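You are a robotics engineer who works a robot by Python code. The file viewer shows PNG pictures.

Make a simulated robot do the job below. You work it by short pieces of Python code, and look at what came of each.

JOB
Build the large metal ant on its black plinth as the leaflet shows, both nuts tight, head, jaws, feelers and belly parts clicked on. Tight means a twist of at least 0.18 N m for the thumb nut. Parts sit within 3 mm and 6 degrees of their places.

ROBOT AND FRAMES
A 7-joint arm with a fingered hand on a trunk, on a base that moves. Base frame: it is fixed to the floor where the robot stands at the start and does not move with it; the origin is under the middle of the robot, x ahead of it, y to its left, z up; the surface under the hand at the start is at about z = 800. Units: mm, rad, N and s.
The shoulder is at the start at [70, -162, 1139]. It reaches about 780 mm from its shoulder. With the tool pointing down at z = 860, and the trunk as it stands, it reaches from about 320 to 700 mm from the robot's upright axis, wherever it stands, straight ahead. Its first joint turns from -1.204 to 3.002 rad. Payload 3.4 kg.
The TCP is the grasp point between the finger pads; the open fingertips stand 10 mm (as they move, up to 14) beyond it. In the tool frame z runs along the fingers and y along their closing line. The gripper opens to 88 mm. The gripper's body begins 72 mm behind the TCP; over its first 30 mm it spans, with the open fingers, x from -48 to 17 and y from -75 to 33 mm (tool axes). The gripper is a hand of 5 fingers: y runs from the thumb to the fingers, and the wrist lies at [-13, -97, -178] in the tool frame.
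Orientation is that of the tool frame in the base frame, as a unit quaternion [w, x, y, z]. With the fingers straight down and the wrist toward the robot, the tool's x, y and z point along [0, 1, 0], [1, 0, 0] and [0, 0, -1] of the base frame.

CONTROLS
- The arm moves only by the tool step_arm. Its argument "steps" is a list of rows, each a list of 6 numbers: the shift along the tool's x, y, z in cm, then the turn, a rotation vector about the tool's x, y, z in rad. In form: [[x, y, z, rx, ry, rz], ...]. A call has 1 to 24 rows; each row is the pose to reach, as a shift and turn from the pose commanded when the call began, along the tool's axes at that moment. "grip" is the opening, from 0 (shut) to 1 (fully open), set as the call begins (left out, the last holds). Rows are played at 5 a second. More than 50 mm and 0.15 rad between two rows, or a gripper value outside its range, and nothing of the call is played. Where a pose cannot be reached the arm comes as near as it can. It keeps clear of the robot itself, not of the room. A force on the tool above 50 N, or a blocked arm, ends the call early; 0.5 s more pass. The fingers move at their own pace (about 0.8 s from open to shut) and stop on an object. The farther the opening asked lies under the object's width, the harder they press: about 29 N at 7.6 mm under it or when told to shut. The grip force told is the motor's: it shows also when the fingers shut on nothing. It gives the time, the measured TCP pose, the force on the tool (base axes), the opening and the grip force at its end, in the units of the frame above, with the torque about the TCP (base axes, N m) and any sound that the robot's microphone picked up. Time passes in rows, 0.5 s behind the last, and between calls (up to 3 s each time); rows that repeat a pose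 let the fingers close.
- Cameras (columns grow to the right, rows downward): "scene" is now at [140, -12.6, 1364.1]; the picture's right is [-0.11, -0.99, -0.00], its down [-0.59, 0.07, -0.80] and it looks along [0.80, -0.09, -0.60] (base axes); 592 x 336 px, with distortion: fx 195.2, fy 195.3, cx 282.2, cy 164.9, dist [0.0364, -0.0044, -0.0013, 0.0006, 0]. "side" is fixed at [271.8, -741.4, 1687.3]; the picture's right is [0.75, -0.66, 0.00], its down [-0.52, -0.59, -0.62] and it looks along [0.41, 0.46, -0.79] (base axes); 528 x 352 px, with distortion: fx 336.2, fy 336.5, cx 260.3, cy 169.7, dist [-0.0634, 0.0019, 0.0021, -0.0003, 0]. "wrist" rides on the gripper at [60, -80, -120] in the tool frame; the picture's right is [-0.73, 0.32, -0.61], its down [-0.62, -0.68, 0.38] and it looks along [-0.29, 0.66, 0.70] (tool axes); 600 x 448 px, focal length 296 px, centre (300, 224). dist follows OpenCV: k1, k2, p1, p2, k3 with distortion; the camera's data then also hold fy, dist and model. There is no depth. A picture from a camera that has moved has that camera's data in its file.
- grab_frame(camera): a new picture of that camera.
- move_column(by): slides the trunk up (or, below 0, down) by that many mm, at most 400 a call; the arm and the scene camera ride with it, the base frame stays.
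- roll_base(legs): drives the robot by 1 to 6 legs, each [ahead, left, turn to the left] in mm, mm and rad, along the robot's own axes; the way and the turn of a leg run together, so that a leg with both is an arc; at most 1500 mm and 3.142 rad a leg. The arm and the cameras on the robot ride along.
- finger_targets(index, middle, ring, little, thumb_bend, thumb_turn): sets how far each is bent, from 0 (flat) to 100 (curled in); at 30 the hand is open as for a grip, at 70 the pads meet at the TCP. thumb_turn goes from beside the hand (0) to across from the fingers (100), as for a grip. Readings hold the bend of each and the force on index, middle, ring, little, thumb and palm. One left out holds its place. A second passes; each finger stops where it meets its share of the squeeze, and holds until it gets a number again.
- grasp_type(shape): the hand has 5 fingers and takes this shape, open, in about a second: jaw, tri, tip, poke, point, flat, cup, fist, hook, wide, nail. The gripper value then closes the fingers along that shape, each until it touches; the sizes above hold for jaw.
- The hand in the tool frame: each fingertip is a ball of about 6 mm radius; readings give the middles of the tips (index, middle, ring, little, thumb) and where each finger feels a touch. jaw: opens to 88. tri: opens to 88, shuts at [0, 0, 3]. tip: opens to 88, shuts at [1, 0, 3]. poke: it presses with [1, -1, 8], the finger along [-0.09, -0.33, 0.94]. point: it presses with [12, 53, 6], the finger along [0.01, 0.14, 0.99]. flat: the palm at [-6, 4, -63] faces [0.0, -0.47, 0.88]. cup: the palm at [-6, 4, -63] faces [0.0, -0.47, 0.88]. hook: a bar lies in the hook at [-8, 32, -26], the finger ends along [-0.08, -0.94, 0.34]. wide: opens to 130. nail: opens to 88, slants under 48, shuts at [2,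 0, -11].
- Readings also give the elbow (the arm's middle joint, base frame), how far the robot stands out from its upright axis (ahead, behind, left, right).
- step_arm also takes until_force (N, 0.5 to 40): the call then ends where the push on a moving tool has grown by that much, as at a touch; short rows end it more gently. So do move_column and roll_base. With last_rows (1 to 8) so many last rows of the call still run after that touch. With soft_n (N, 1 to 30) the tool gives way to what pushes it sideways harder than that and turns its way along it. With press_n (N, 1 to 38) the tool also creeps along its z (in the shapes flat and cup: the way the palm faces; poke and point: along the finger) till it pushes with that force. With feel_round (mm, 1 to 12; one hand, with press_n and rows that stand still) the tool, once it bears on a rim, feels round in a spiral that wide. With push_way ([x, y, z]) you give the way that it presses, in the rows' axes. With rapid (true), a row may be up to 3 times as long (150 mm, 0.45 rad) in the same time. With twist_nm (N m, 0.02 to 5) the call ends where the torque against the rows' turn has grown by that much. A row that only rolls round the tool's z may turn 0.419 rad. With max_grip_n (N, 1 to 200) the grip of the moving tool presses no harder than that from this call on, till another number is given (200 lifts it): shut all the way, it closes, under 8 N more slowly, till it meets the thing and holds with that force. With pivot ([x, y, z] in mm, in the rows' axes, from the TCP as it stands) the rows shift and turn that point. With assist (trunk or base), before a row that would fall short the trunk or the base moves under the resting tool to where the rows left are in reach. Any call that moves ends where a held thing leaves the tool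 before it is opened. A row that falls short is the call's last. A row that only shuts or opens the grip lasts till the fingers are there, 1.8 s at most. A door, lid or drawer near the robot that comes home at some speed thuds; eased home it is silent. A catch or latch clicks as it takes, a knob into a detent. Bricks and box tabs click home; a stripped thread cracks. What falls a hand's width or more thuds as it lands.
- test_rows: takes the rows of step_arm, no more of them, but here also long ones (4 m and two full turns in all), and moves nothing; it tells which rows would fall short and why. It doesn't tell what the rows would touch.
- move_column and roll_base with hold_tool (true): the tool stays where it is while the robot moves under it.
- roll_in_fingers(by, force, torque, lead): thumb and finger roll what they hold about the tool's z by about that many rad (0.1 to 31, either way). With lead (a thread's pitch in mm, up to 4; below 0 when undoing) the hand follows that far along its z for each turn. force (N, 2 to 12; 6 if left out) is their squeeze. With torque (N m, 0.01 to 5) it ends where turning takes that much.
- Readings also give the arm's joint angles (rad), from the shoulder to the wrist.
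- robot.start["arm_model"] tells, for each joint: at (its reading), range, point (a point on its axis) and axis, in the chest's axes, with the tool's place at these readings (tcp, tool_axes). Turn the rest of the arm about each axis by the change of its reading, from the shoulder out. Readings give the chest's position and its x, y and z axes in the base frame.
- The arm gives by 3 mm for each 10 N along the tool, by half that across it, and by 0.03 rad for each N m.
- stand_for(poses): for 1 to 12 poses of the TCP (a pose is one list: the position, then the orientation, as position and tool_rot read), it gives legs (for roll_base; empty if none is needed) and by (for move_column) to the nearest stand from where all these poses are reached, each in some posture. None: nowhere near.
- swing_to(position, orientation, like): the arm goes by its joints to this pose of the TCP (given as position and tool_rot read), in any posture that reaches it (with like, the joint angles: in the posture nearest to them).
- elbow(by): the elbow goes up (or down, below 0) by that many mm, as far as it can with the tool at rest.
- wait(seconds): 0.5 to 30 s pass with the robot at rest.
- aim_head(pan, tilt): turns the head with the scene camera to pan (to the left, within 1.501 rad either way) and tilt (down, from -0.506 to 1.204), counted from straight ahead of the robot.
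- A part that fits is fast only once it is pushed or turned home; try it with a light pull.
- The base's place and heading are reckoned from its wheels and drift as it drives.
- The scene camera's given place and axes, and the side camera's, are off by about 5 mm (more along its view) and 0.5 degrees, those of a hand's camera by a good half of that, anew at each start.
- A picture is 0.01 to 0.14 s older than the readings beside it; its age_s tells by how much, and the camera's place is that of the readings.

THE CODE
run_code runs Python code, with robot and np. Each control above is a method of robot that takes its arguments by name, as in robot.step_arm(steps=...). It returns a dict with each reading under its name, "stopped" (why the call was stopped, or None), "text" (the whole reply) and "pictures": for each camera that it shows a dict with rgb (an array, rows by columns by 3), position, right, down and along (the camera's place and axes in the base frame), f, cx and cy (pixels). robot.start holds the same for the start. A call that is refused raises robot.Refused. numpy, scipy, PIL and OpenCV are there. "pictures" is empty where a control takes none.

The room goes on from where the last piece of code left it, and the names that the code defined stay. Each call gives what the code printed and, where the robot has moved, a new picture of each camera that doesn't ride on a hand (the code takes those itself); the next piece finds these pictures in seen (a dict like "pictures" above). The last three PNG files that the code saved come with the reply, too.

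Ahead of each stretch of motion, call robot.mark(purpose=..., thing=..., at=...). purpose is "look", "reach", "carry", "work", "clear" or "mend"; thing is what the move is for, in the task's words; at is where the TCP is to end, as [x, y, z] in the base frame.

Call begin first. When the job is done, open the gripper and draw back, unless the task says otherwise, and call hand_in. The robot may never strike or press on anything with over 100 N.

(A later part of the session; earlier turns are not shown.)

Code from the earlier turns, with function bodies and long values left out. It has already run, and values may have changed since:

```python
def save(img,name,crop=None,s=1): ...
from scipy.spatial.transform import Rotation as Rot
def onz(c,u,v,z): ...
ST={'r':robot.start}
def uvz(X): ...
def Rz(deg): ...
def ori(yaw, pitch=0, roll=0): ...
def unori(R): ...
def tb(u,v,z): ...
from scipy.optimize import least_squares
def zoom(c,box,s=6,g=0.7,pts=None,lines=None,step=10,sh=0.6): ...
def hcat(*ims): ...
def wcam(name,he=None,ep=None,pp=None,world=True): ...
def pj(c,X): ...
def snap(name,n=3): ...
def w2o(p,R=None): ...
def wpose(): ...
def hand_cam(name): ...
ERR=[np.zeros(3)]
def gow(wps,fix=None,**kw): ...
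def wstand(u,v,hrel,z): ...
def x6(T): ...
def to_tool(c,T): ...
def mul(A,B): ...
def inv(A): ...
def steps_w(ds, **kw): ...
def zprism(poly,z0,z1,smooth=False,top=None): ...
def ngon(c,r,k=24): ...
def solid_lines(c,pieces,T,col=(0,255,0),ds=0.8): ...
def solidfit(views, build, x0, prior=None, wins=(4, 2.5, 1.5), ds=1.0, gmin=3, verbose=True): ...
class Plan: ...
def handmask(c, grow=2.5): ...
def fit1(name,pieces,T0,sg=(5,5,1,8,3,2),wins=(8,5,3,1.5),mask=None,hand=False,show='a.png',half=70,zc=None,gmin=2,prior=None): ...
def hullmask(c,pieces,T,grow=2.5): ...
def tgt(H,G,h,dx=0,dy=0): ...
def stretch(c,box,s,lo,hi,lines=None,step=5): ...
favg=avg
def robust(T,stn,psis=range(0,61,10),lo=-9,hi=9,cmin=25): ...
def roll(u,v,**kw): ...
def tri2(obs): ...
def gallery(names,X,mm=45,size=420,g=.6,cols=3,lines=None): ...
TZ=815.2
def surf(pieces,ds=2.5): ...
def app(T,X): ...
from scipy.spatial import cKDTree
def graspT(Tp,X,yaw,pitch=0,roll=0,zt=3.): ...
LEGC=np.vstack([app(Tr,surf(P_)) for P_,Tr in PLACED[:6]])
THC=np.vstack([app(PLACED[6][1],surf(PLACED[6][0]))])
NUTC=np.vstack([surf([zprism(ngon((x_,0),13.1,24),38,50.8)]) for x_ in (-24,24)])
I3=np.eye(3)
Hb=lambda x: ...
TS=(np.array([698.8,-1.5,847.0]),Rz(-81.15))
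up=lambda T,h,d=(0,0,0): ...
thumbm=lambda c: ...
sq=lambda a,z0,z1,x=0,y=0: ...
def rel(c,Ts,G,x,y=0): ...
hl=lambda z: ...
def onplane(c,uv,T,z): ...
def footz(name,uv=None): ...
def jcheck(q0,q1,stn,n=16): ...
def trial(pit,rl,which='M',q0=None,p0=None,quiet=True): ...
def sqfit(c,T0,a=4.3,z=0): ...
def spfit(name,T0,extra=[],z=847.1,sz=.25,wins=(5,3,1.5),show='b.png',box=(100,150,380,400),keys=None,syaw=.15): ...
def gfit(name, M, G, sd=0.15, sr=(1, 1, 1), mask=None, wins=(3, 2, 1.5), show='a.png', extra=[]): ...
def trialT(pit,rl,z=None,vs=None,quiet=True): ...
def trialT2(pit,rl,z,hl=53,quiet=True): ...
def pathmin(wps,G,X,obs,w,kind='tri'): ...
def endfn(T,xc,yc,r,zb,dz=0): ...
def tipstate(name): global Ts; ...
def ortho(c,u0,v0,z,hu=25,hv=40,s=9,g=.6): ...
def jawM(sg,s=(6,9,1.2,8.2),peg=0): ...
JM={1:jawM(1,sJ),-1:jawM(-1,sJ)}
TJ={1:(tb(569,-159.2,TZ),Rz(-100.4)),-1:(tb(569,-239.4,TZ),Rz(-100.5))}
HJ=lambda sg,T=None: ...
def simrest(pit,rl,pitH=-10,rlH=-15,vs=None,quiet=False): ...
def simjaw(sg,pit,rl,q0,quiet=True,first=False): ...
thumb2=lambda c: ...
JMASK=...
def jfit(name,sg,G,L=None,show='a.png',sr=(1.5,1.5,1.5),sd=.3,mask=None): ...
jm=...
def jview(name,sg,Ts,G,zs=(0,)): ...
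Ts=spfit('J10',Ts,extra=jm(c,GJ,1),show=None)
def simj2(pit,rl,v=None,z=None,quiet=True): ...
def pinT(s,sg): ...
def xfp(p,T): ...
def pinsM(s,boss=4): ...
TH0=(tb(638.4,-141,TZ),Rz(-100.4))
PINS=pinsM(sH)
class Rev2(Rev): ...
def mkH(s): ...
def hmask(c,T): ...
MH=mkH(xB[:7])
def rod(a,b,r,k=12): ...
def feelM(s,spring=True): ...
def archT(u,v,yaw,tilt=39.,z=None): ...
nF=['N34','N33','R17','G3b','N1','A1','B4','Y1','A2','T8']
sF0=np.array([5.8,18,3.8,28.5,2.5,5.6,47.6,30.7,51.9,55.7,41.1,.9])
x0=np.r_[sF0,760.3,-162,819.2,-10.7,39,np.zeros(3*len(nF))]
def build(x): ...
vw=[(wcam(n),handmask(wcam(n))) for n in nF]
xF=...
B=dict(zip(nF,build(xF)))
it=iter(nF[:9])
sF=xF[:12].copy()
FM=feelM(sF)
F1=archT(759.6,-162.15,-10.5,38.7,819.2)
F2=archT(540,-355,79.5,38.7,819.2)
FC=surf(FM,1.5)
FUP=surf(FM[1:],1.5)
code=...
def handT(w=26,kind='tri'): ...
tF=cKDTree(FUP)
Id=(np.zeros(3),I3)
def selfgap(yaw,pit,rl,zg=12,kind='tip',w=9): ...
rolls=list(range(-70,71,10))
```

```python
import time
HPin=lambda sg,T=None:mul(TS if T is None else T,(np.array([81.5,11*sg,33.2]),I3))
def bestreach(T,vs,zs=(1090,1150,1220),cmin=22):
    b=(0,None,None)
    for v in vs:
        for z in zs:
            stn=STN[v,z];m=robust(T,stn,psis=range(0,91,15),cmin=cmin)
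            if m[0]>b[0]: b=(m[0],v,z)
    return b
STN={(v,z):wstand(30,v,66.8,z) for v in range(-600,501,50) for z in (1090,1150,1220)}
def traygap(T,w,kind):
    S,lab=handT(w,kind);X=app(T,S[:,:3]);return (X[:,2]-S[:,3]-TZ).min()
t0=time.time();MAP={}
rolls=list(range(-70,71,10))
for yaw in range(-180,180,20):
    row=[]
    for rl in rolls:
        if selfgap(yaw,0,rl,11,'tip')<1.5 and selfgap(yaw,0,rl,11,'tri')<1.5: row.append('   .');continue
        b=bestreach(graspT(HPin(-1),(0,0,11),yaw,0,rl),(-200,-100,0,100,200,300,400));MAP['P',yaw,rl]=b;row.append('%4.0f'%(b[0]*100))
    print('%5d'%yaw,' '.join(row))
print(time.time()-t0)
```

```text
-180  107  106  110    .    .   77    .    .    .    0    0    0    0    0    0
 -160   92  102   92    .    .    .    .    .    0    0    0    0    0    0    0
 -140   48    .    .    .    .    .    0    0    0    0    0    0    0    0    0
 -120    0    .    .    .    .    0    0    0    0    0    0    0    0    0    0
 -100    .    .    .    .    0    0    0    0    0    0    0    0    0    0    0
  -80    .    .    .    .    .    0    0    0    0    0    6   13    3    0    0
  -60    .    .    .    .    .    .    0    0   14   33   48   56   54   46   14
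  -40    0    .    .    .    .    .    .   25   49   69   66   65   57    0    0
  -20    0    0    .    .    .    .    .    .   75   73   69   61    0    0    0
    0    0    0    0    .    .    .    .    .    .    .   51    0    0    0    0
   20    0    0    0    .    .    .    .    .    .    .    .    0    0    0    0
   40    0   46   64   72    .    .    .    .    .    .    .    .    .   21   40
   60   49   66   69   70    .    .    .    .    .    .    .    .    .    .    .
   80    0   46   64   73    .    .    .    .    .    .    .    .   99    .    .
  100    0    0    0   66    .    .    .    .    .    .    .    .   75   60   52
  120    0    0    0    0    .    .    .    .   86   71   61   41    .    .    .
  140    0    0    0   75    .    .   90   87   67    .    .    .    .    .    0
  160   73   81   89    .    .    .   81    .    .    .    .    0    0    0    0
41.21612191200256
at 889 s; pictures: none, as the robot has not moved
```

```python
for (k,yaw,rl),b in list(MAP.items()):
    if k!='P' or b[0]<.2: continue
    out=[]
    for F_,vs in ((F1,(-400,-300,-200,-100,0,100)),(F2,(-600,-500,-400,-300,-200,-100))):
        T=graspT(F_,(0,0,11.5),yaw,0,rl);g=traygap(T,19,'tip');g2=traygap(T,19,'tri')
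        out.append('gap %5.1f %5.1f '%(g,g2)+(str((lambda b:(round(float(b[0]),2),b[1],b[2]))(bestreach(T,vs))) if g>-1.5 else '-'))
    print(yaw,rl,'self %.1f %.1f'%(selfgap(yaw,0,rl,11.5,'tip'),selfgap(yaw,0,rl,11.5,'tri')),'place',round(b[0],2),b[1:],'| F1',out[0],'| F2',out[1])
```

```text
-180 -70 self 3.1 1.2 place 1.07 (-200, 1220) | F1 gap -66.2 -66.2 - | F2 gap -66.2 -66.2 -
-180 -60 self 3.0 1.6 place 1.06 (-200, 1220) | F1 gap -47.6 -47.6 - | F2 gap -47.6 -47.6 -
-180 -50 self 2.9 2.1 place 1.1 (-200, 1220) | F1 gap -29.2 -29.2 - | F2 gap -29.2 -29.2 -
-180 -20 self -0.8 2.8 place 0.77 (-100, 1220) | F1 gap  -4.3  -4.3 - | F2 gap  -4.3  -4.3 -
-160 -70 self 3.1 1.2 place 0.92 (-200, 1150) | F1 gap -92.3 -92.3 - | F2 gap -92.3 -92.3 -
-160 -60 self 3.0 1.6 place 1.02 (-200, 1150) | F1 gap -73.8 -73.8 - | F2 gap -73.8 -73.8 -
-160 -50 self 3.0 2.1 place 0.92 (-200, 1150) | F1 gap -54.6 -54.6 - | F2 gap -54.6 -54.6 -
-140 -70 self 3.1 1.2 place 0.48 (-200, 1090) | F1 gap -109.2 -109.2 - | F2 gap -109.2 -109.2 -
-60 20 self 2.8 2.8 place 0.33 (300, 1150) | F1 gap   1.0  -0.7 (0.0, None, None) | F2 gap   1.0  -0.7 (0.57, -200, 1220)
-60 30 self 2.9 2.9 place 0.48 (400, 1150) | F1 gap   1.1   0.5 (0.28, -100, 1090) | F2 gap   1.1   0.5 (0.53, -300, 1220)
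-60 40 self 2.9 2.8 place 0.56 (400, 1150) | F1 gap   1.1   0.5 (0.61, -100, 1090) | F2 gap   1.1   0.5 (0.6, -300, 1220)
-60 50 self 3.0 2.2 place 0.54 (400, 1150) | F1 gap   1.2  -0.6 (0.79, -100, 1150) | F2 gap   1.2  -0.6 (0.7, -300, 1220)
-60 60 self 3.1 1.6 place 0.46 (400, 1150) | F1 gap   1.3  -1.7 (0.77, -100, 1150) | F2 gap   1.3  -1.7 (0.81, -600, 1220)
-40 0 self 2.7 1.2 place 0.25 (300, 1150) | F1 gap  -1.6  -4.4 - | F2 gap  -1.6  -4.4 -
-40 10 self 2.8 2.8 place 0.49 (300, 1150) | F1 gap  -1.5  -3.4 - | F2 gap  -1.5  -3.4 -
-40 20 self 2.8 2.8 place 0.69 (400, 1150) | F1 gap  -1.5  -2.3 - | F2 gap  -1.5  -2.3 -
-40 30 self 2.9 2.9 place 0.66 (400, 1150) | F1 gap  -1.5  -1.8 (0.39, -100, 1090) | F2 gap  -1.5  -1.8 (0.72, -300, 1220)
-40 40 self 2.9 2.8 place 0.65 (400, 1150) | F1 gap  -1.4  -2.8 (0.63, -100, 1090) | F2 gap  -1.4  -2.8 (0.8, -400, 1220)
-40 50 self 3.0 2.2 place 0.57 (300, 1150) | F1 gap  -1.3  -3.8 (0.81, -200, 1150) | F2 gap  -1.3  -3.8 (0.81, -500, 1220)
-20 10 self 1.7 -0.6 place 0.75 (300, 1220) | F1 gap  -3.2  -3.7 - | F2 gap  -3.2  -3.7 -
-20 20 self 2.8 2.8 place 0.73 (300, 1220) | F1 gap  -3.1  -3.6 - | F2 gap  -3.1  -3.6 -
-20 30 self 2.8 2.8 place 0.69 (300, 1220) | F1 gap  -3.1  -4.6 - | F2 gap  -3.1  -4.6 -
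-20 40 self 2.9 2.8 place 0.61 (300, 1220) | F1 gap  -3.0  -5.5 - | F2 gap  -3.0  -5.5 -
0 30 self 2.8 2.8 place 0.51 (100, 1220) | F1 gap  -3.6  -6.4 - | F2 gap  -3.6  -6.4 -
40 -60 self 3.0 1.6 place 0.46 (400, 1150) | F1 gap  -1.6  -4.9 - | F2 gap  -1.6  -4.9 -
40 -50 self 3.0 2.1 place 0.64 (400, 1150) | F1 gap  -1.6  -4.0 - | F2 gap  -1.6  -4.0 -
40 -40 self 2.0 2.0 place 0.72 (400, 1150) | F1 gap  -1.5  -2.9 - | F2 gap  -1.5  -2.9 -
40 60 self 3.0 1.6 place 0.21 (-100, 1150) | F1 gap -34.5 -34.5 - | F2 gap -34.5 -34.5 -
40 70 self 3.1 1.3 place 0.4 (-100, 1220) | F1 gap -45.0 -45.0 - | F2 gap -45.0 -45.0 -
60 -70 self 3.1 1.2 place 0.49 (400, 1150) | F1 gap   1.0  -2.9 (0.87, -200, 1220) | F2 gap   1.0  -2.9 (0.85, -600, 1220)
60 -60 self 3.1 1.6 place 0.66 (400, 1150) | F1 gap   1.0  -1.9 (0.83, -200, 1150) | F2 gap   1.0  -1.9 (0.76, -600, 1220)
60 -50 self 3.0 2.2 place 0.69 (400, 1150) | F1 gap   1.0  -0.7 (0.72, -100, 1090) | F2 gap   1.0  -0.7 (0.73, -500, 1220)
60 -40 self 2.9 2.7 place 0.7 (300, 1220) | F1 gap   1.1   0.5 (0.4, -100, 1090) | F2 gap   1.1   0.5 (0.77, -400, 1220)
80 -60 self 3.1 1.6 place 0.46 (300, 1220) | F1 gap   4.2   1.6 (0.83, -200, 1090) | F2 gap   4.2   1.6 (0.59, -400, 1220)
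80 -50 self 3.0 2.2 place 0.64 (300, 1220) | F1 gap   4.2   2.8 (0.64, -200, 1090) | F2 gap   4.2   2.8 (0.54, -300, 1220)
80 -40 self 2.9 2.7 place 0.73 (300, 1220) | F1 gap   4.3   4.1 (0.21, -200, 1090) | F2 gap   4.3   4.1 (0.54, -300, 1220)
80 50 self 3.0 2.2 place 0.99 (-200, 1220) | F1 gap -33.8 -33.8 - | F2 gap -33.8 -33.8 -
100 -40 self 2.9 2.7 place 0.66 (200, 1220) | F1 gap   4.4   4.4 (0.0, None, None) | F2 gap   4.4   4.4 (0.18, -300, 1150)
100 50 self 3.0 2.2 place 0.75 (-100, 1150) | F1 gap -50.1 -50.1 - | F2 gap -50.1 -50.1 -
100 60 self 3.1 1.7 place 0.6 (-100, 1090) | F1 gap -81.2 -81.2 - | F2 gap -81.2 -81.2 -
100 70 self 3.1 1.2 place 0.52 (-200, 1150) | F1 gap -111.2 -111.2 - | F2 gap -111.2 -111.2 -
120 10 self -1.0 2.8 place 0.86 (0, 1220) | F1 gap   0.8   0.8 (0.0, None, None) | F2 gap   0.8   0.8 (0.1, -100, 1090)
120 20 self 1.7 2.8 place 0.71 (0, 1150) | F1 gap   0.7   0.7 (0.0, None, None) | F2 gap   0.7   0.7 (0.04, -100, 1090)
120 30 self 2.9 2.9 place 0.61 (-100, 1090) | F1 gap  -5.5  -5.5 - | F2 gap  -5.5  -5.5 -
120 40 self 2.9 2.8 place 0.41 (-100, 1150) | F1 gap -29.1 -29.1 - | F2 gap -29.1 -29.1 -
140 -40 self 2.8 2.7 place 0.75 (0, 1220) | F1 gap  -1.8  -1.8 - | F2 gap  -1.8  -1.8 -
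140 -10 self -2.6 2.8 place 0.9 (-200, 1220) | F1 gap  -1.8  -1.8 - | F2 gap  -1.8  -1.8 -
140 0 self -1.6 2.7 place 0.87 (0, 1220) | F1 gap  -1.8  -1.8 - | F2 gap  -1.8  -1.8 -
140 10 self 2.8 2.8 place 0.67 (-100, 1220) | F1 gap  -1.9  -1.9 - | F2 gap  -1.9  -1.9 -
160 -70 self 3.1 1.3 place 0.73 (-200, 1220) | F1 gap -34.1 -34.1 - | F2 gap -34.1 -34.1 -
160 -60 self 3.0 1.6 place 0.81 (-200, 1220) | F1 gap -15.4 -15.4 - | F2 gap -15.4 -15.4 -
160 -50 self 2.9 2.1 place 0.89 (-200, 1220) | F1 gap  -3.7  -3.7 - | F2 gap  -3.7  -3.7 -
160 -10 self -2.0 2.8 place 0.81 (-100, 1150) | F1 gap  -3.6  -3.6 - | F2 gap  -3.6  -3.6 -
at 889 s; pictures: none, as the robot has not moved
```

```python
for v,z in ((-110,None),(-110,1090),(-140,None),(-140,1090)):
    for rl in (0,-6): print(v,z,rl,simj2(2.5,rl,v,z))
for v,z in ((-110,1127),(-110,1090),(-140,1127)):
    stn=wstand(30,v,66.8,z)
    print(v,z,'head',[(pit,rl,[round(robust(graspT(T,(0,0,15),90,pit,rl),stn)[0],2) for T in (mul(TH0,Hb(7)),mul(Ts,Hb(76)))]) for pit,rl in ((0,0),(-8,-10),(-8,0))],'F1',[round(robust(graspT(F1,(0,0,13),55,0,rl),stn,psis=range(0,91,10))[0],2) for rl in (-45,-50)])
```

```text
-110 None 0 [[1.0, 101.0, 0.1, 0.37, 0.1], [1.0, 47.0, 0.11, 0.61, 0.59]]
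-110 None -6 [[1.0, 93.0, 0.1, 0.51, 0.1], [1.0, 37.0, 0.11, 0.79, 0.52]]
-110 1090 0 [[1.0, 101.0, 0.1, 0.37, 0.11], [1.0, 46.0, 0.1, 0.5, 0.68]]
-110 1090 -6 [[1.0, 93.0, 0.13, 0.51, 0.13], [1.0, 36.0, 0.14, 0.62, 0.52]]
-140 None 0 [[1.0, 101.0, 0.1, 0.37, 0.1], [1.0, 51.0, 0.11, 0.74, 0.58]]
-140 None -6 [[1.0, 93.0, 0.1, 0.51, 0.1], [1.0, 42.0, 0.11, 0.9, 0.46]]
-140 1090 0 [[1.0, 102.0, 0.14, 0.37, 0.14], [1.0, 52.0, 0.15, 0.6, 0.54]]
-140 1090 -6 [[1.0, 93.0, 0.12, 0.51, 0.12], [1.0, 43.0, 0.13, 0.71, 0.39]]
-110 1127 head [(0, 0, [0.52, 0.69]), (-8, -10, [0.58, 0.39]), (-8, 0, [0.54, 0.51])] F1 [0.57, 0.71]
-110 1090 head [(0, 0, [0.44, 0.68]), (-8, -10, [0.51, 0.54]), (-8, 0, [0.46, 0.63])] F1 [0.62, 0.75]
-140 1127 head [(0, 0, [0.51, 0.42]), (-8, -10, [0.6, 0.26]), (-8, 0, [0.59, 0.34])] F1 [0.59, 0.73]
at 889 s; pictures: none, as the robot has not moved
```

```python
p,R=wpose();PJ,RJ=2.8,-5
robot.mark(purpose='clear',thing='left jaw',at=[float(a) for a in w2o(p+[0,0,45])]);ERR[0]=np.zeros(3)
r=gow([(p+[0,0,-1.0],R,.5),(p+[0,0,16],R,7),(p+[0,0,46],R,14)],grip=0.25,fix=0)
c=snap('J12');Ts=spfit('J12',Ts,extra=jm(c,to_tool(c,HJ(1)),1),show=None)
Tx=fit1('J12',JM[1],HJ(1),sg=(1,1,1,2,1,1),wins=(3,2,1.5),show='b.png');print(x6(mul(inv(HJ(1)),Tx)))
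robot.mark(purpose='reach',thing='right jaw',at=[float(a) for a in w2o(TJ[-1][0]+[0,0,10])])
r=roll(30,-115)
J0=graspT(TJ[-1],(0,0,7.),90,PJ,RJ,3.)
wps=[(tb(655,-205,895),ori(-6,1,RJ)),up(J0,48,tb(15,0,0)),up(J0,26)+(12,)];pl=Plan();pl.go([w[:2] for w in wps]);ok=pl.o[:,0].all() and pl.o[:,1].min()>20
OBA={'head':app(TH0,np.vstack([MH.cloud(),surf(PINS)])),'f1':app(F1,FC)};m=pathmin(wps,None,None,OBA,22,'tip');print(m)
if ok and min(v[0] for v in m.values())>8:
    r=gow(wps,grip=0.27,fix=0)
    c=snap('J13');TJ1=fit1('J13',JM[-1],TJ[-1],sg=(5,5,.5,1,.1,.1),wins=(9,6,4,2,1.5));print(uvz(TJ1[0]),r['fingertips'])
```

```text
t 892.6 F [0.0, -0.7, -0.3] T [-0.03, -0.03, 0.0] w 24.5 ff 0.1 [0.1, 0.0, 0.0, 0.0, 0.0, 0.0] q [0.497, 1.93, -1.077, 1.637, -2.07, 0.602, -2.046]
   world [ 731.93 -110.52  905.6 ] [ 8.56  3.3  -7.03] err [0.  1.6 2.8] psi 54 clear 53
edgefit n 197 median 0.07 x [699.02  -1.58 845.44 -80.71  -0.03   1.64] sd [0.19 0.08 0.4  0.13 0.21 0.44]
solidfit n [153] median 0.24 
  x [ 730.94 -110.44  846.13  -76.89   -0.03    1.15] 
  sd [0.43 0.32 0.7  0.49 0.6  0.74]
[-0.41 -0.06  0.23  3.82  0.11 -0.49]
t 894.2 F [-1.2, 0.0, 0.2] T [0.01, 0.0, -0.06] w 24.5 ff 0.0 [0.0, 0.1, 0.1, 0.1, 0.0, 0.0] q [0.497, 1.93, -1.077, 1.639, -2.07, 0.602, -2.044]
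stand uv [  17.66 -111.25 1125.2 ] hrel 65.30287787596745 elbow [397.2, -343.3, 1206.0]
   world [ 713.67 -211.22  906.  ] [740.48 -75.04 906.  ] [ 8.48  3.32 -6.87] stand [  25.47 -114.49   66.75 1125.2 ]
   corrected stand [  25.47 -116.49   66.75 1125.2 ]
go       ok clr  91 mg 0.10 |q6| 0.53 [ 1.07  2.36 -1.94  2.23 -2.76  0.75 -1.37] psi 48 clr 95 [ 569. -239.  851.] [-10.   3.  -5.]
{'head': (np.float64(33.3), 99), 'f1': (np.float64(77.2), 99)}
t 897.3 F [0.2, -0.4, -0.7] T [0.01, -0.03, 0.0] w 25.8 ff 0.0 [0.1, 0.0, 0.1, 0.0, 0.1, 0.0] q [1.035, 2.363, -1.941, 2.251, -2.81, 0.749, -1.314]
   world [ 514.52 -339.05  852.2 ] [-10.37   2.88  -5.  ] err [-0.    1.55  1.01] psi 45 clear 95
solidfit n [64] median 0.15 
  x [ 515.22 -340.44  815.31 -100.52    0.      0.  ] 
  sd [0.28 0.3  0.49 0.82 0.1  0.1 ]
[ 569.47 -238.86  815.31] [[-0.6, 17.8, 3.1], [-8.2, -3.4, -39.6], [-20.9, -6.6, -46.2], [-30.6, -6.8, -51.3], [0.4, -17.8, 1.9]]
at 897 s; pictures: scene, side, b.png, a.png
```

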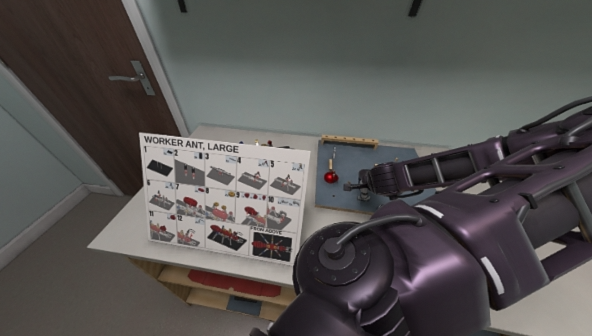

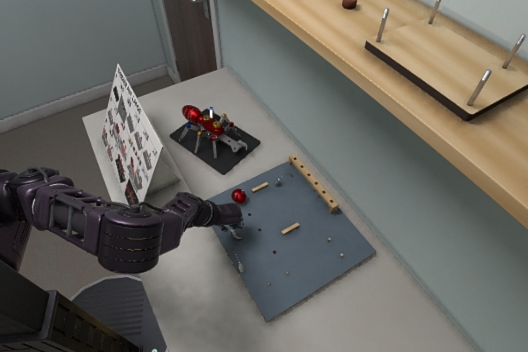

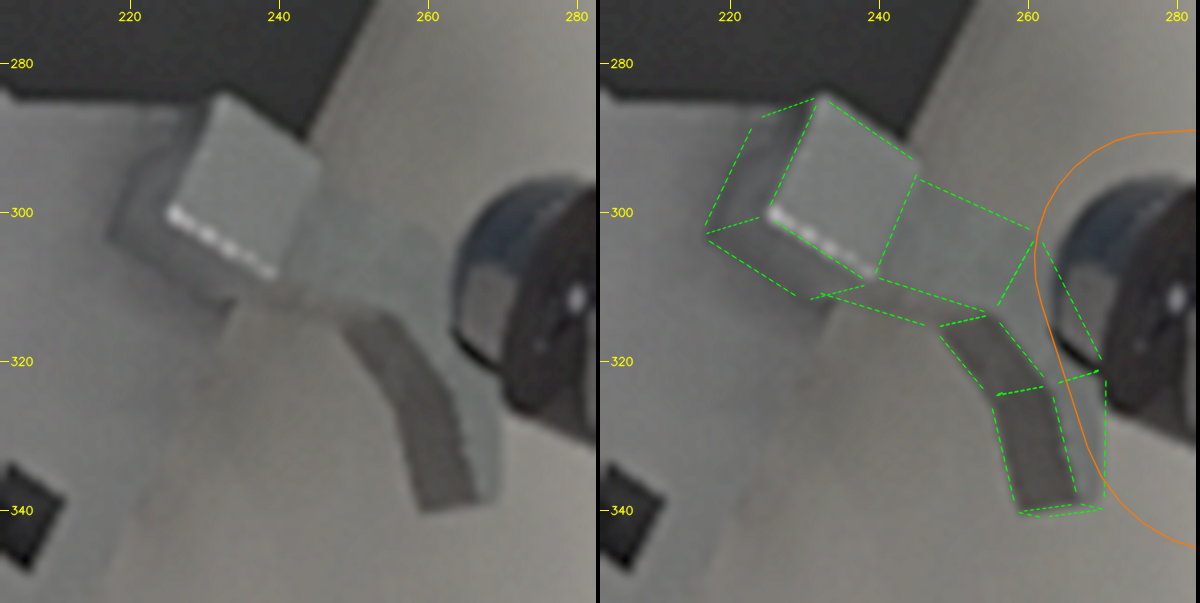

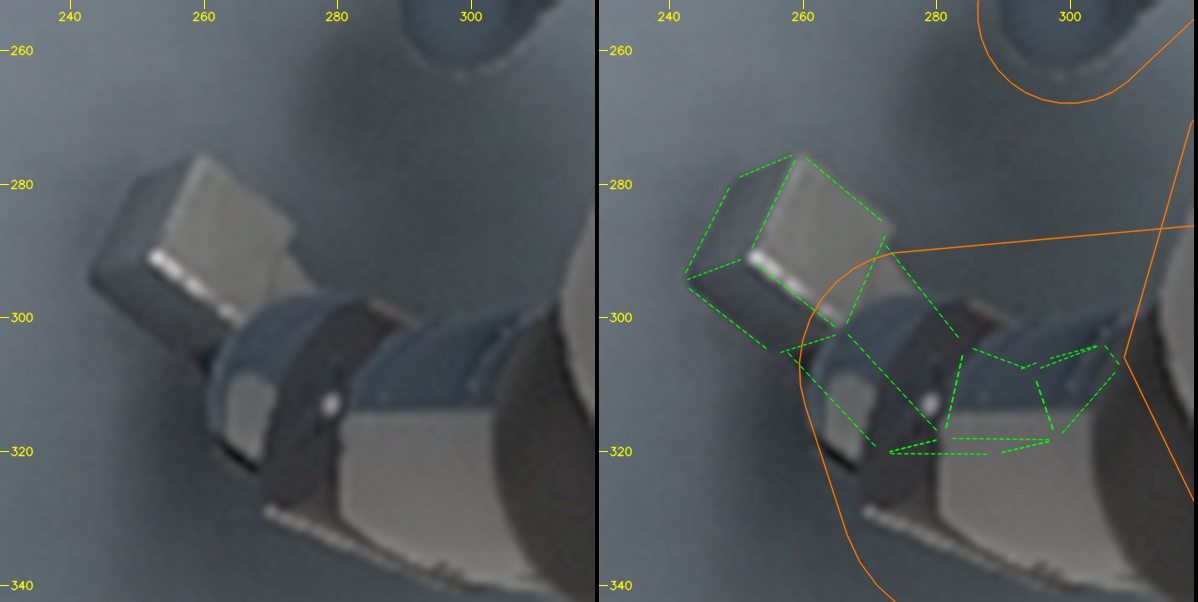

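```python
J0=graspT(TJ1,(0,0,7.),90,PJ,RJ,3.);p,R=wpose();d=J0[0]-p+R@[-.2,-.2,0]*[1,1,0];print(d)
r=steps_w([d*[.5,.5,.2],d*[1,1,.5],d*[1,1,.75],d*[1,1,.88],d*[1,1,.95],d,d+[0,0,-.8],d+[0,0,-1.6]],until_force=3.5)
c=snap('J14');TJ2=fit1('J14',JM[-1],TJ1,sg=(4,4,.6,1,.1,.1),wins=(5,3,2,1.5));print(uvz(TJ2[0]),to_tool(c,(app(TJ2,(0,0,7.)),I3))[0],r['fingertips'])
```

```text
[  0.37  -1.27 -26.91]
t 899.6 F [0.3, 0.1, 3.1] T [0.03, 0.07, -0.07] w 24.3 ff 0.1 [0.0, 0.1, 0.0, 0.1, 3.3, 0.0] q [1.162, 2.33, -2.053, 2.206, -2.861, 0.777, -1.337]
   > touch: [-, -, -, -, [2.3, -21.2, 9.7]]
   > stopped in row 8: the force on the tool changed by as much as was asked; the commanded pose now lies on the row's line, as far along as the tool got
   moved [ -0.56  -1.41 -25.4 ] world [ 513.95 -340.46  826.8 ] [-10.37   2.88  -5.  ] clear 101
solidfit n [63] median 0.34 
  x [ 514.37 -341.43  815.55 -100.88    0.01    0.01] 
  sd [0.4  0.42 0.57 0.81 0.1  0.1 ]
[ 568.82 -239.99  815.55] [-0.5   0.37  4.34] [[-0.6, 17.8, 3.1], [-8.2, -3.4, -39.6], [-20.9, -6.6, -46.2], [-30.6, -6.8, -51.3], [0.0, -17.6, 3.4]]
at 900 s; pictures: scene, side, a.png
```

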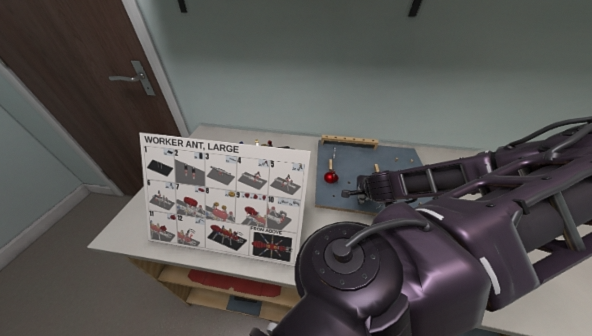

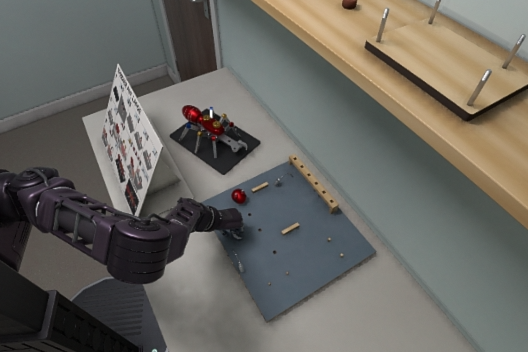

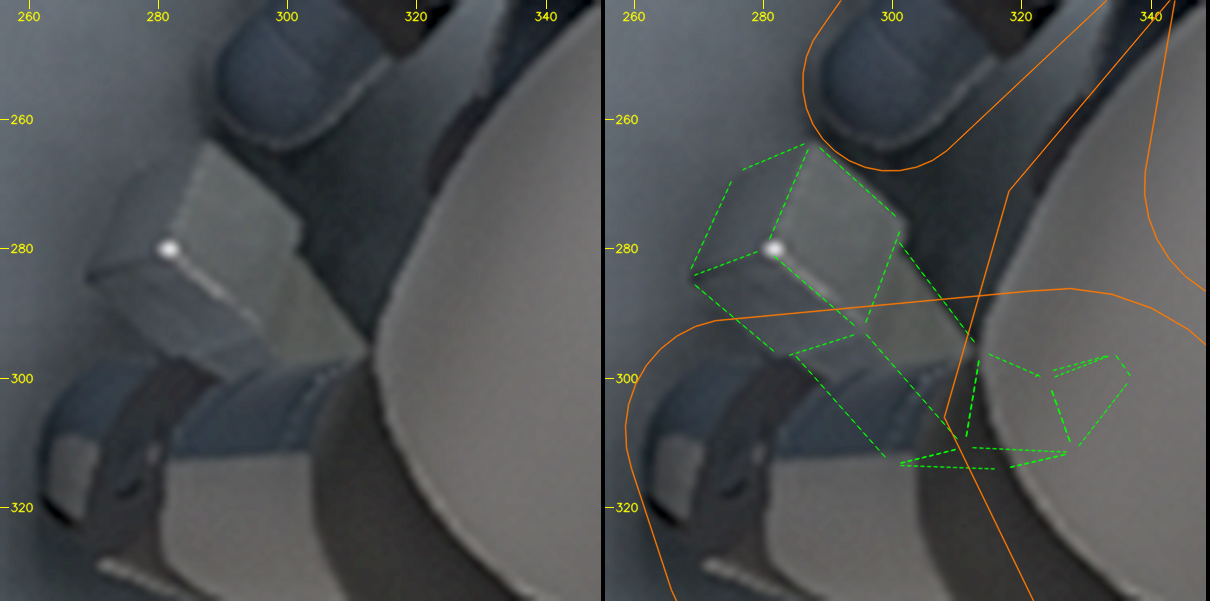

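```python
p,R=wpose();d=R@[-.2,-.3,0];d[2]=.7
r=steps_w([d]*6,grip=0.,max_grip_n=11);print(r['fingertips'])
c=snap('J15');GJ=to_tool(c,TJ2);GJ=(np.array([1.0,-.15,10.1]),GJ[1]);print(x6(GJ))
if r['finger_force']>9:
    robot.mark(purpose='carry',thing='right jaw',at=[float(a) for a in w2o(tgt(HJ(-1,TS),GJ,0)[0])])
    r=steps_w([(0,0,z) for z in (1.5,4,7,11,16,22,26)],until_force=8);print(r['fingertips'])
    c=snap('J16');G7=jfit('J16',-1,GJ,sr=(1,1,1))
    save(hcat(stretch(hand_cam('J7'),(255,255,310,300),11,15,90),stretch(hand_cam('J16'),(255,255,310,300),11,15,90)),'b.png')
```

```text
t 901.8 F [-1.7, 0.0, 0.8] T [0.0, 0.0, 0.0] w 6.3 ff 10.9 [10.1, 0.1, 0.0, 0.1, 11.0, 0.0] q [1.161, 2.334, -2.051, 2.206, -2.859, 0.773, -1.337]
   > mean force: [-0.76, -0.12, 0.14]
   > touch: [[1.0, 7.2, 2.7], -, -, -, [0.8, -4.1, 3.3]]
   moved [ 0.03 -1.3   0.8 ] world [ 513.99 -341.76  827.6 ] [-10.37   2.88  -5.  ] clear 101
[[1.0, 9.7, 3.1], [-7.6, -2.4, -48.0], [-21.4, -6.3, -52.9], [-30.8, -6.2, -57.9], [0.7, -8.8, 3.1]]
[   1.     -0.15   10.1  -179.49   -4.98  177.08]
t 903.8 F [0.3, -0.7, -0.1] T [0.04, 0.0, -0.03] w 5.6 ff 11.4 [10.6, 0.0, 0.0, 0.1, 10.7, 0.0] q [1.077, 2.377, -1.95, 2.246, -2.784, 0.754, -1.367]
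   > touch: [[0.8, 6.9, 2.9], -, -, -, [0.8, -4.7, 2.6]]
   moved [ 0.37  1.21 24.  ] world [ 514.36 -340.55  851.6 ] [-10.37   2.88  -5.  ] clear 97
[[1.0, 11.6, 3.3], [-7.4, -2.3, -50.0], [-21.1, -4.5, -55.2], [-31.0, -4.9, -59.3], [1.3, -9.1, 3.2]]
jfit [ 0.18 -0.87  0.65  0.07 -0.72 -0.2   9.    2.9 ] [   1.1    -1.04   10.76 -179.6    -4.27  176.89]
at 904 s; pictures: scene, side, a.png, b.png
```

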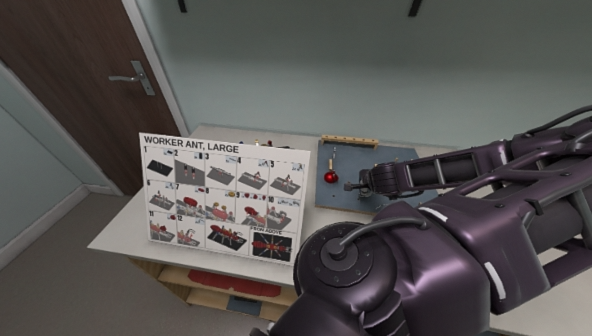

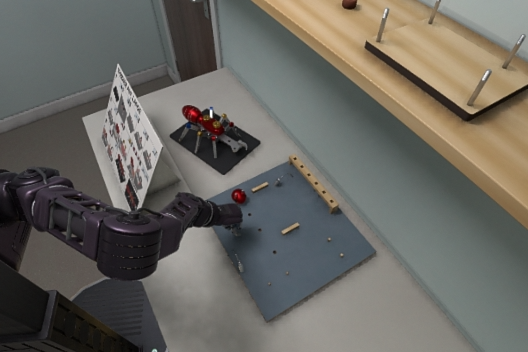

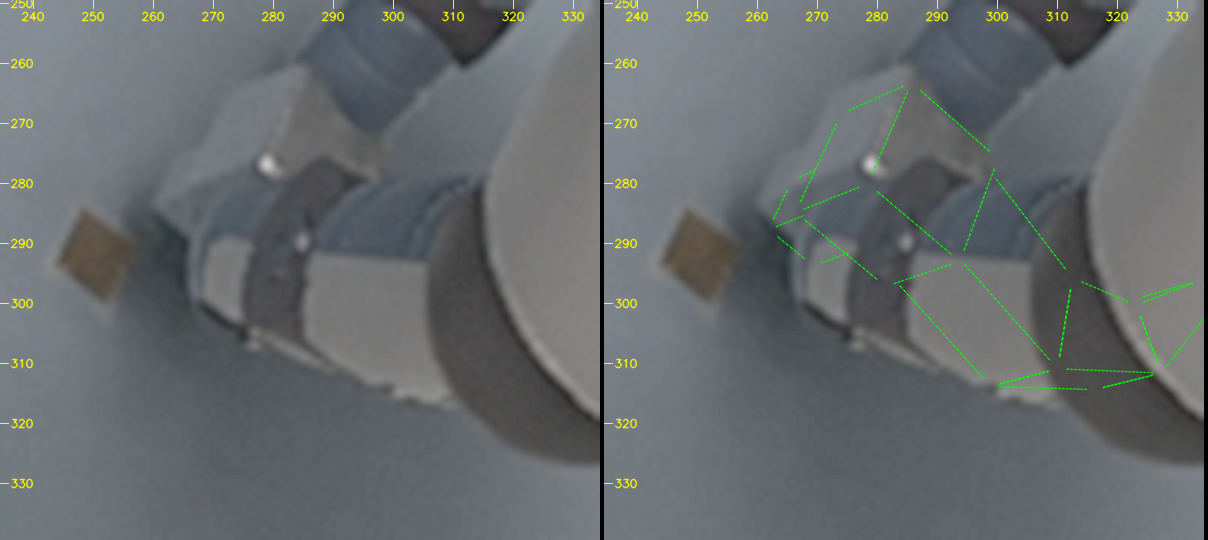

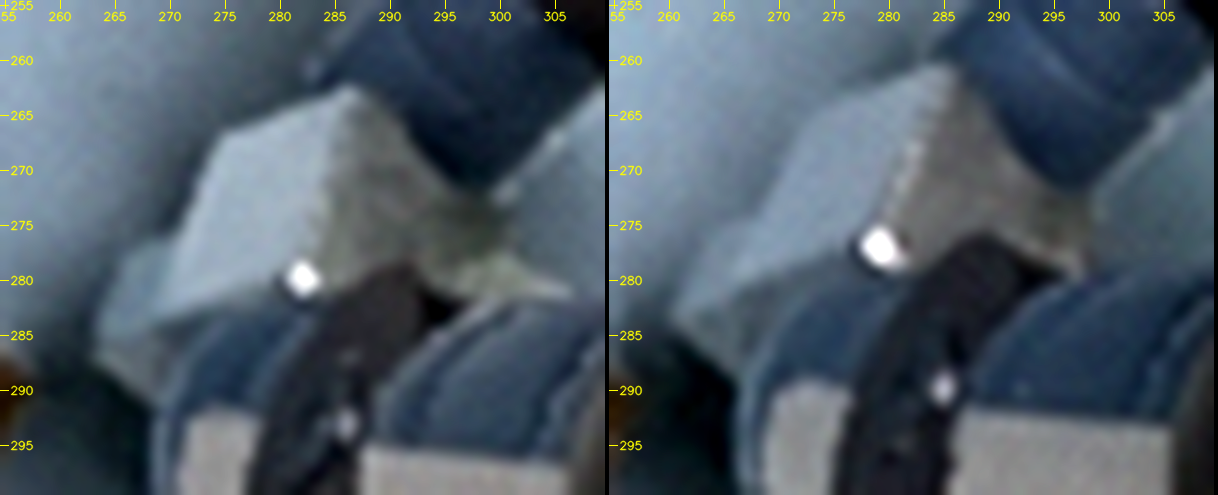

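```python
h14=hand_cam('J14');h16=hand_cam('J16');Rg=wcam('J14')['tR'].T@Rz(-100.45);G14=(to_tool(wcam('J14'),TJ2)[0],Rg)
Xab=np.array([(-5.65,5.65,10),(-5.65,-5.65,10)]);bias=np.array([(288,263),(282,280)])-pj(h14,app(G14,Xab));print(bias)
obs=np.array([(285,260.3),(279.2,277)])-bias
x=least_squares(lambda x:np.r_[(pj(h16,app((x,Rg),Xab))-obs).ravel(),(x[2]-10.5)*5],G14[0]).x;GJ=(x,Rg);print(x6(GJ))
JM2=[JMASK[0]+[-2,-3],JMASK[1]+[-.5,-1.5]]
G7=jfit('J16',-1,GJ,sr=(.3,.5,.5),mask=JM2)
```

```text
[[ 0.56 -0.27]
 [ 1.64 -0.07]]
[   2.62   -0.23   10.5  -179.92   -5.    177.11]
jfit [ 0.36  0.09  0.14 -0.12  0.24  0.15  9.    2.9 ] [   3.01   -0.12   10.64 -179.79   -5.23  177.24]
at 904 s; pictures: a.png
```

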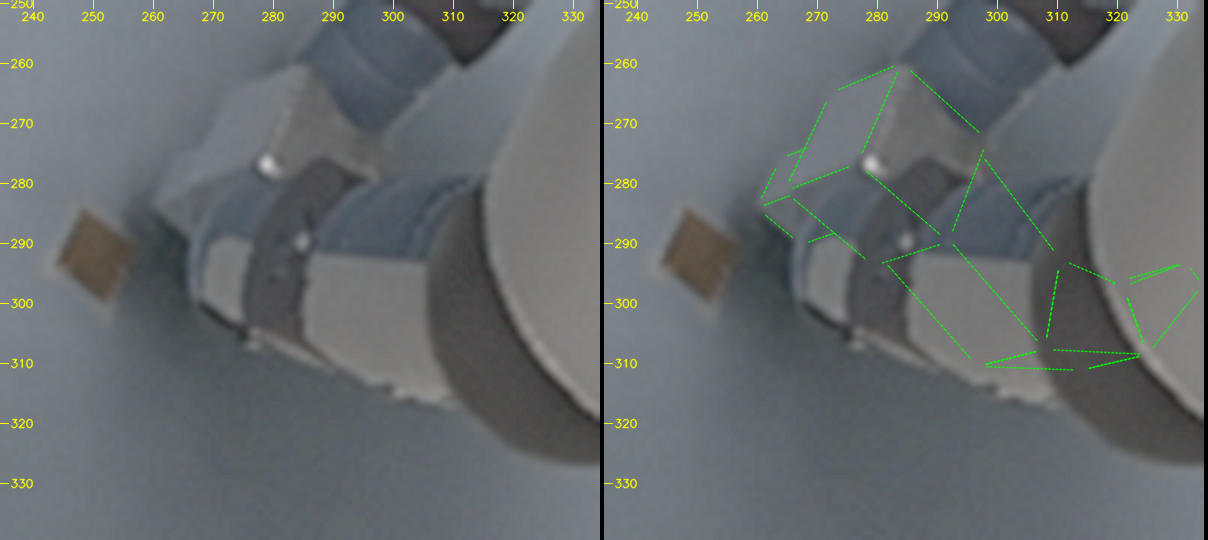

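```python
GJ=G7;TSf=(np.array([699.1,-1.2,847.0]),Rz(-80.9));T1=tgt(HJ(-1,TSf),GJ,0);p,R=wpose();ERR[0]=np.zeros(3);print(uvz(T1[0]),unori(T1[1]))
wps=[(tb(640,-222,895),R),(tb(692,-85,908),ori(-3,0,RJ)),up(T1,44,tb(0,-25,0)),up(T1,25)+(14,)]
pl=Plan();pl.go([w[:2] for w in wps]);ok=pl.o[:,0].all() and pl.o[:,1].min()>20;pl.go([T1])
OBA={'ant':app(TSf,np.vstack([LEGC,THC,NUTC,surf(JM[1])+[113,14,0]])),'head':app(TH0,np.vstack([MH.cloud(),surf(PINS)]))}
XJ=surf(JM[-1]+[sq(2.9,-9,0)]);m=pathmin(wps,GJ,XJ,OBA,6,'tip');print(m)
if ok and min(min(v) for v in m.values())>6:
    r=gow(wps,fix=0)
    c=snap('J17');G_=jfit('J17',-1,GJ,sr=(.3,.5,.5),mask=JM2)
    j1m=lambda c,T:hullmask(c,JM[1],HJ(1,T),3.)
    Ts=spfit('J17',TSf,extra=jm(c,GJ,-1)+j1m(c,TSf),box=(80,130,380,400),wins=(9,6,3,1.5));E=rel(c,Ts,GJ,113,-14)
```

```text
[712.59  15.52 857.86] [ 9.31  2.74 -5.24]
go       ok clr  43 mg 0.10 |q6| 0.67 [ 0.71  1.66 -1.04  1.65 -2.23  0.92 -2.01] psi 74 clr 43 [713.  16. 883.] [ 9.  3. -5.]
go       ok clr  39 mg 0.50 |q6| 0.87 [ 0.69  1.63 -1.07  1.62 -2.28  0.87 -1.95] psi 71 clr 39 [713.  16. 858.] [ 9.  3. -5.]
{'ant': (np.float64(19.6), np.float64(16.8)), 'head': (np.float64(33.1), np.float64(23.6))}
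t 905.1 F [0.1, -0.4, 0.5] T [-0.01, -0.02, -0.01] w 0.2 ff 6.5 [0.0, 0.0, 0.1, 0.0, 0.0, 0.1] q [0.874, 2.3, -1.691, 2.098, -2.525, 0.656, -1.456]
   > stopped in row 5: the held thing left the tool; the commanded pose is now the measured one
   world [ 570.37 -336.23  885.9 ] [-10.06   2.71  -5.02] err [-138.21 -215.75    3.04] psi 46 clear 97
jfit [ 0.31 -0.15  0.27 -0.05  0.13  0.03  9.    2.9 ] [   3.33   -0.27   10.91 -179.73   -5.36  177.27]
edgefit n 0 median nan x [699.1   -1.2  847.1  -81.22   0.     0.  ] sd [10.  10.   0.5  0.3  0.2  0.2]
   part in hole frame [ 196.63 -163.33   27.95  -19.03    0.21   -0.03] peg tip [ 196.59 -163.32   17.95]
at 905 s; pictures: scene, side, a.png, b.png
```

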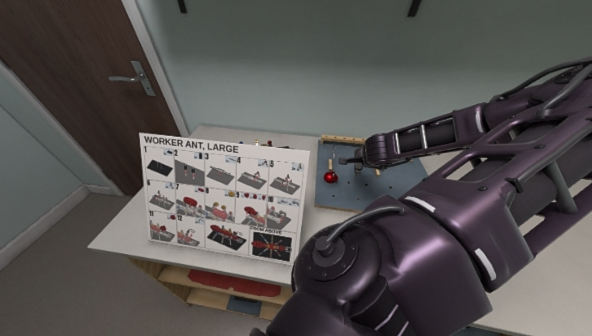

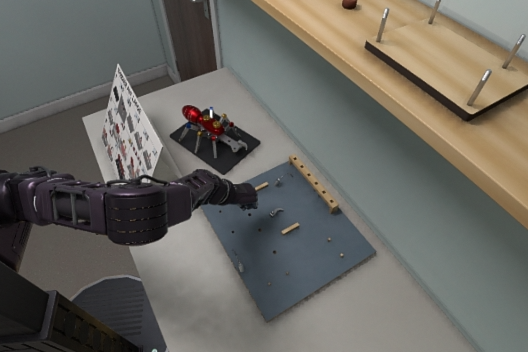

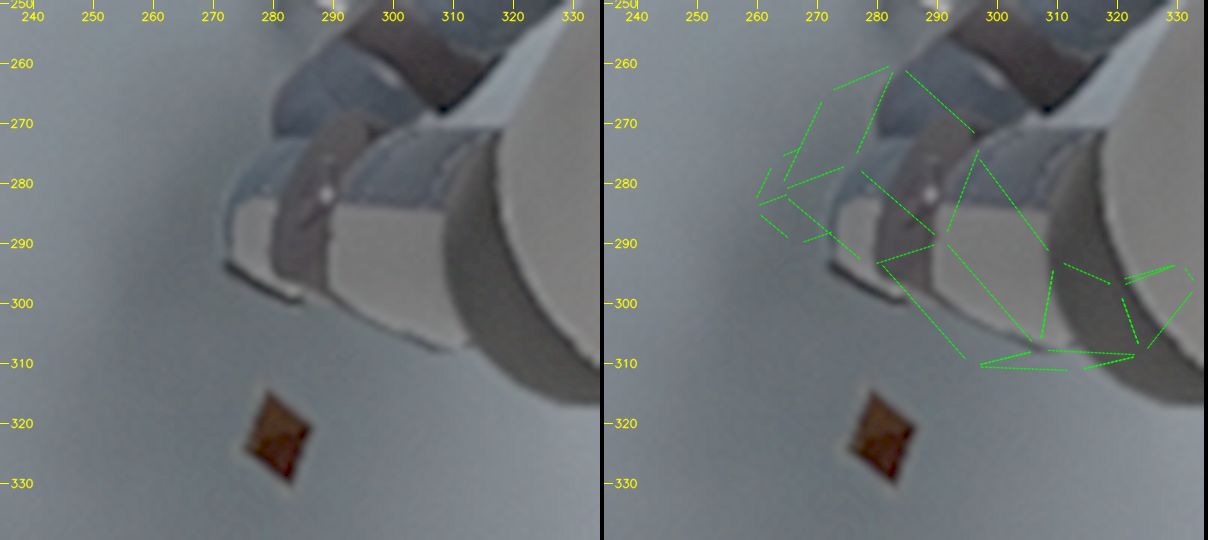

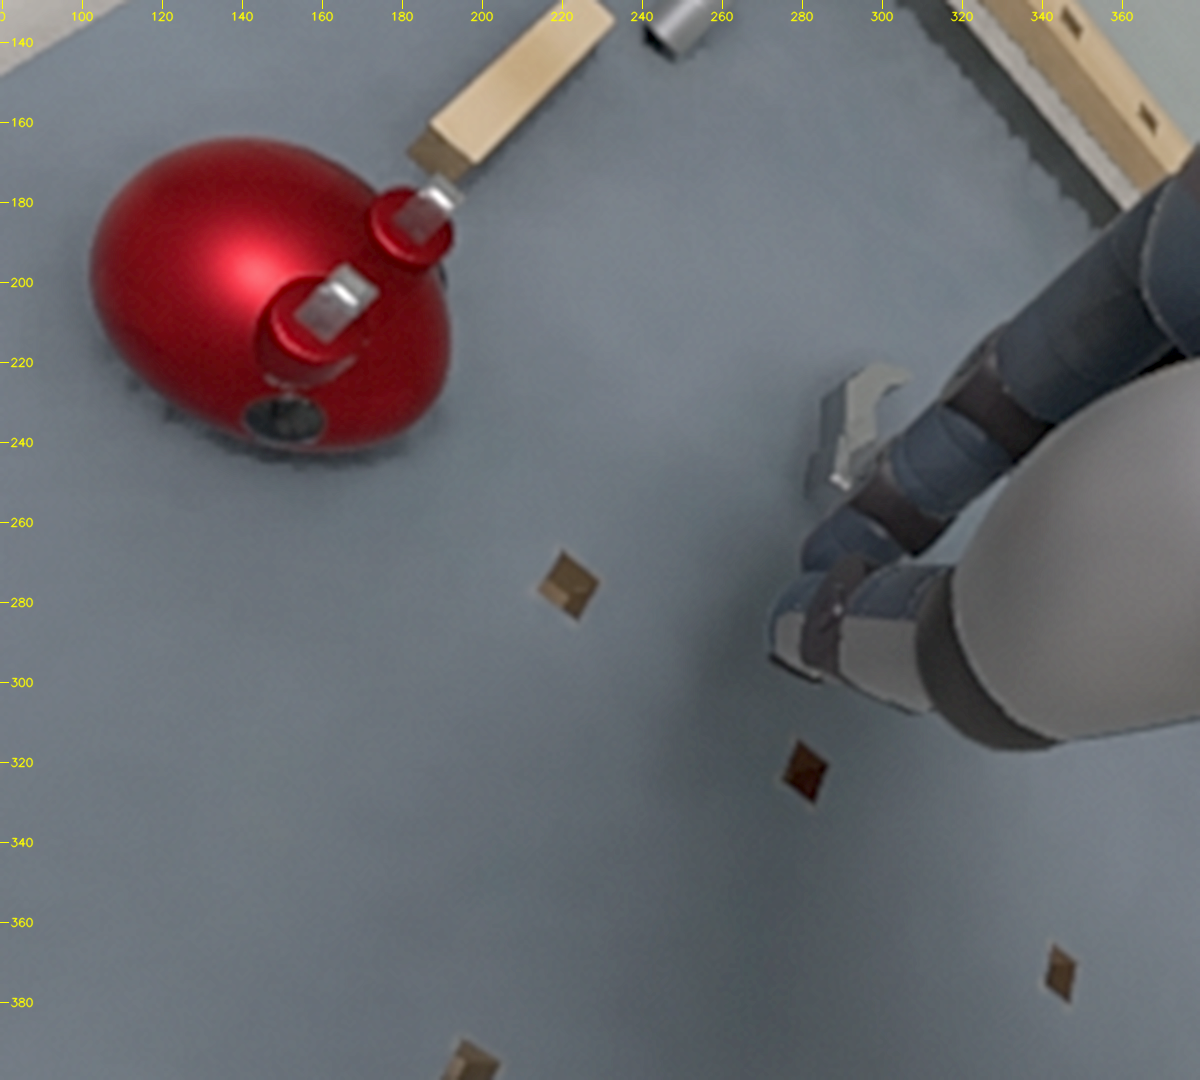

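```python
c=snap('J18',6);print(uvz(onz(c,292,238,820)),ST['r']['text'][-400:])
save(stretch(c,(270,210,325,270),14,10,120),'a.png')
sd_=favg('side',8) if 'favg' in globals() else None
save(zoom(sd_,(255,195,300,230),18,g=.8,step=5),'b.png')
sc_=favg('scene',6);save(zoom(sc_,(310,130,440,215),8,g=.8,step=10),'c.png')
```

```text
[ 708.05 -250.28  820.  ] of: [2.967, -2.443]
trunk travel left (down, up): [-612.0, 328.0]
robot x, y, heading: [-3.3, -112.7, 0.953]
stands out: [261.0, 261.0, 261.0, 626.0]
chest position: [-1.2, -116.9, 1125.9]
chest axes: [[0.5798, 0.8148, 0.0028], [-0.8148, 0.5798, 0.0019], [-0.0001, -0.0034, 1.0]]
head pan, tilt: [-1.0, 0.749]
stopped in row 5: the held thing left the tool; the commanded pose is now the measured one
at 905 s; pictures: a.png, b.png, c.png
```

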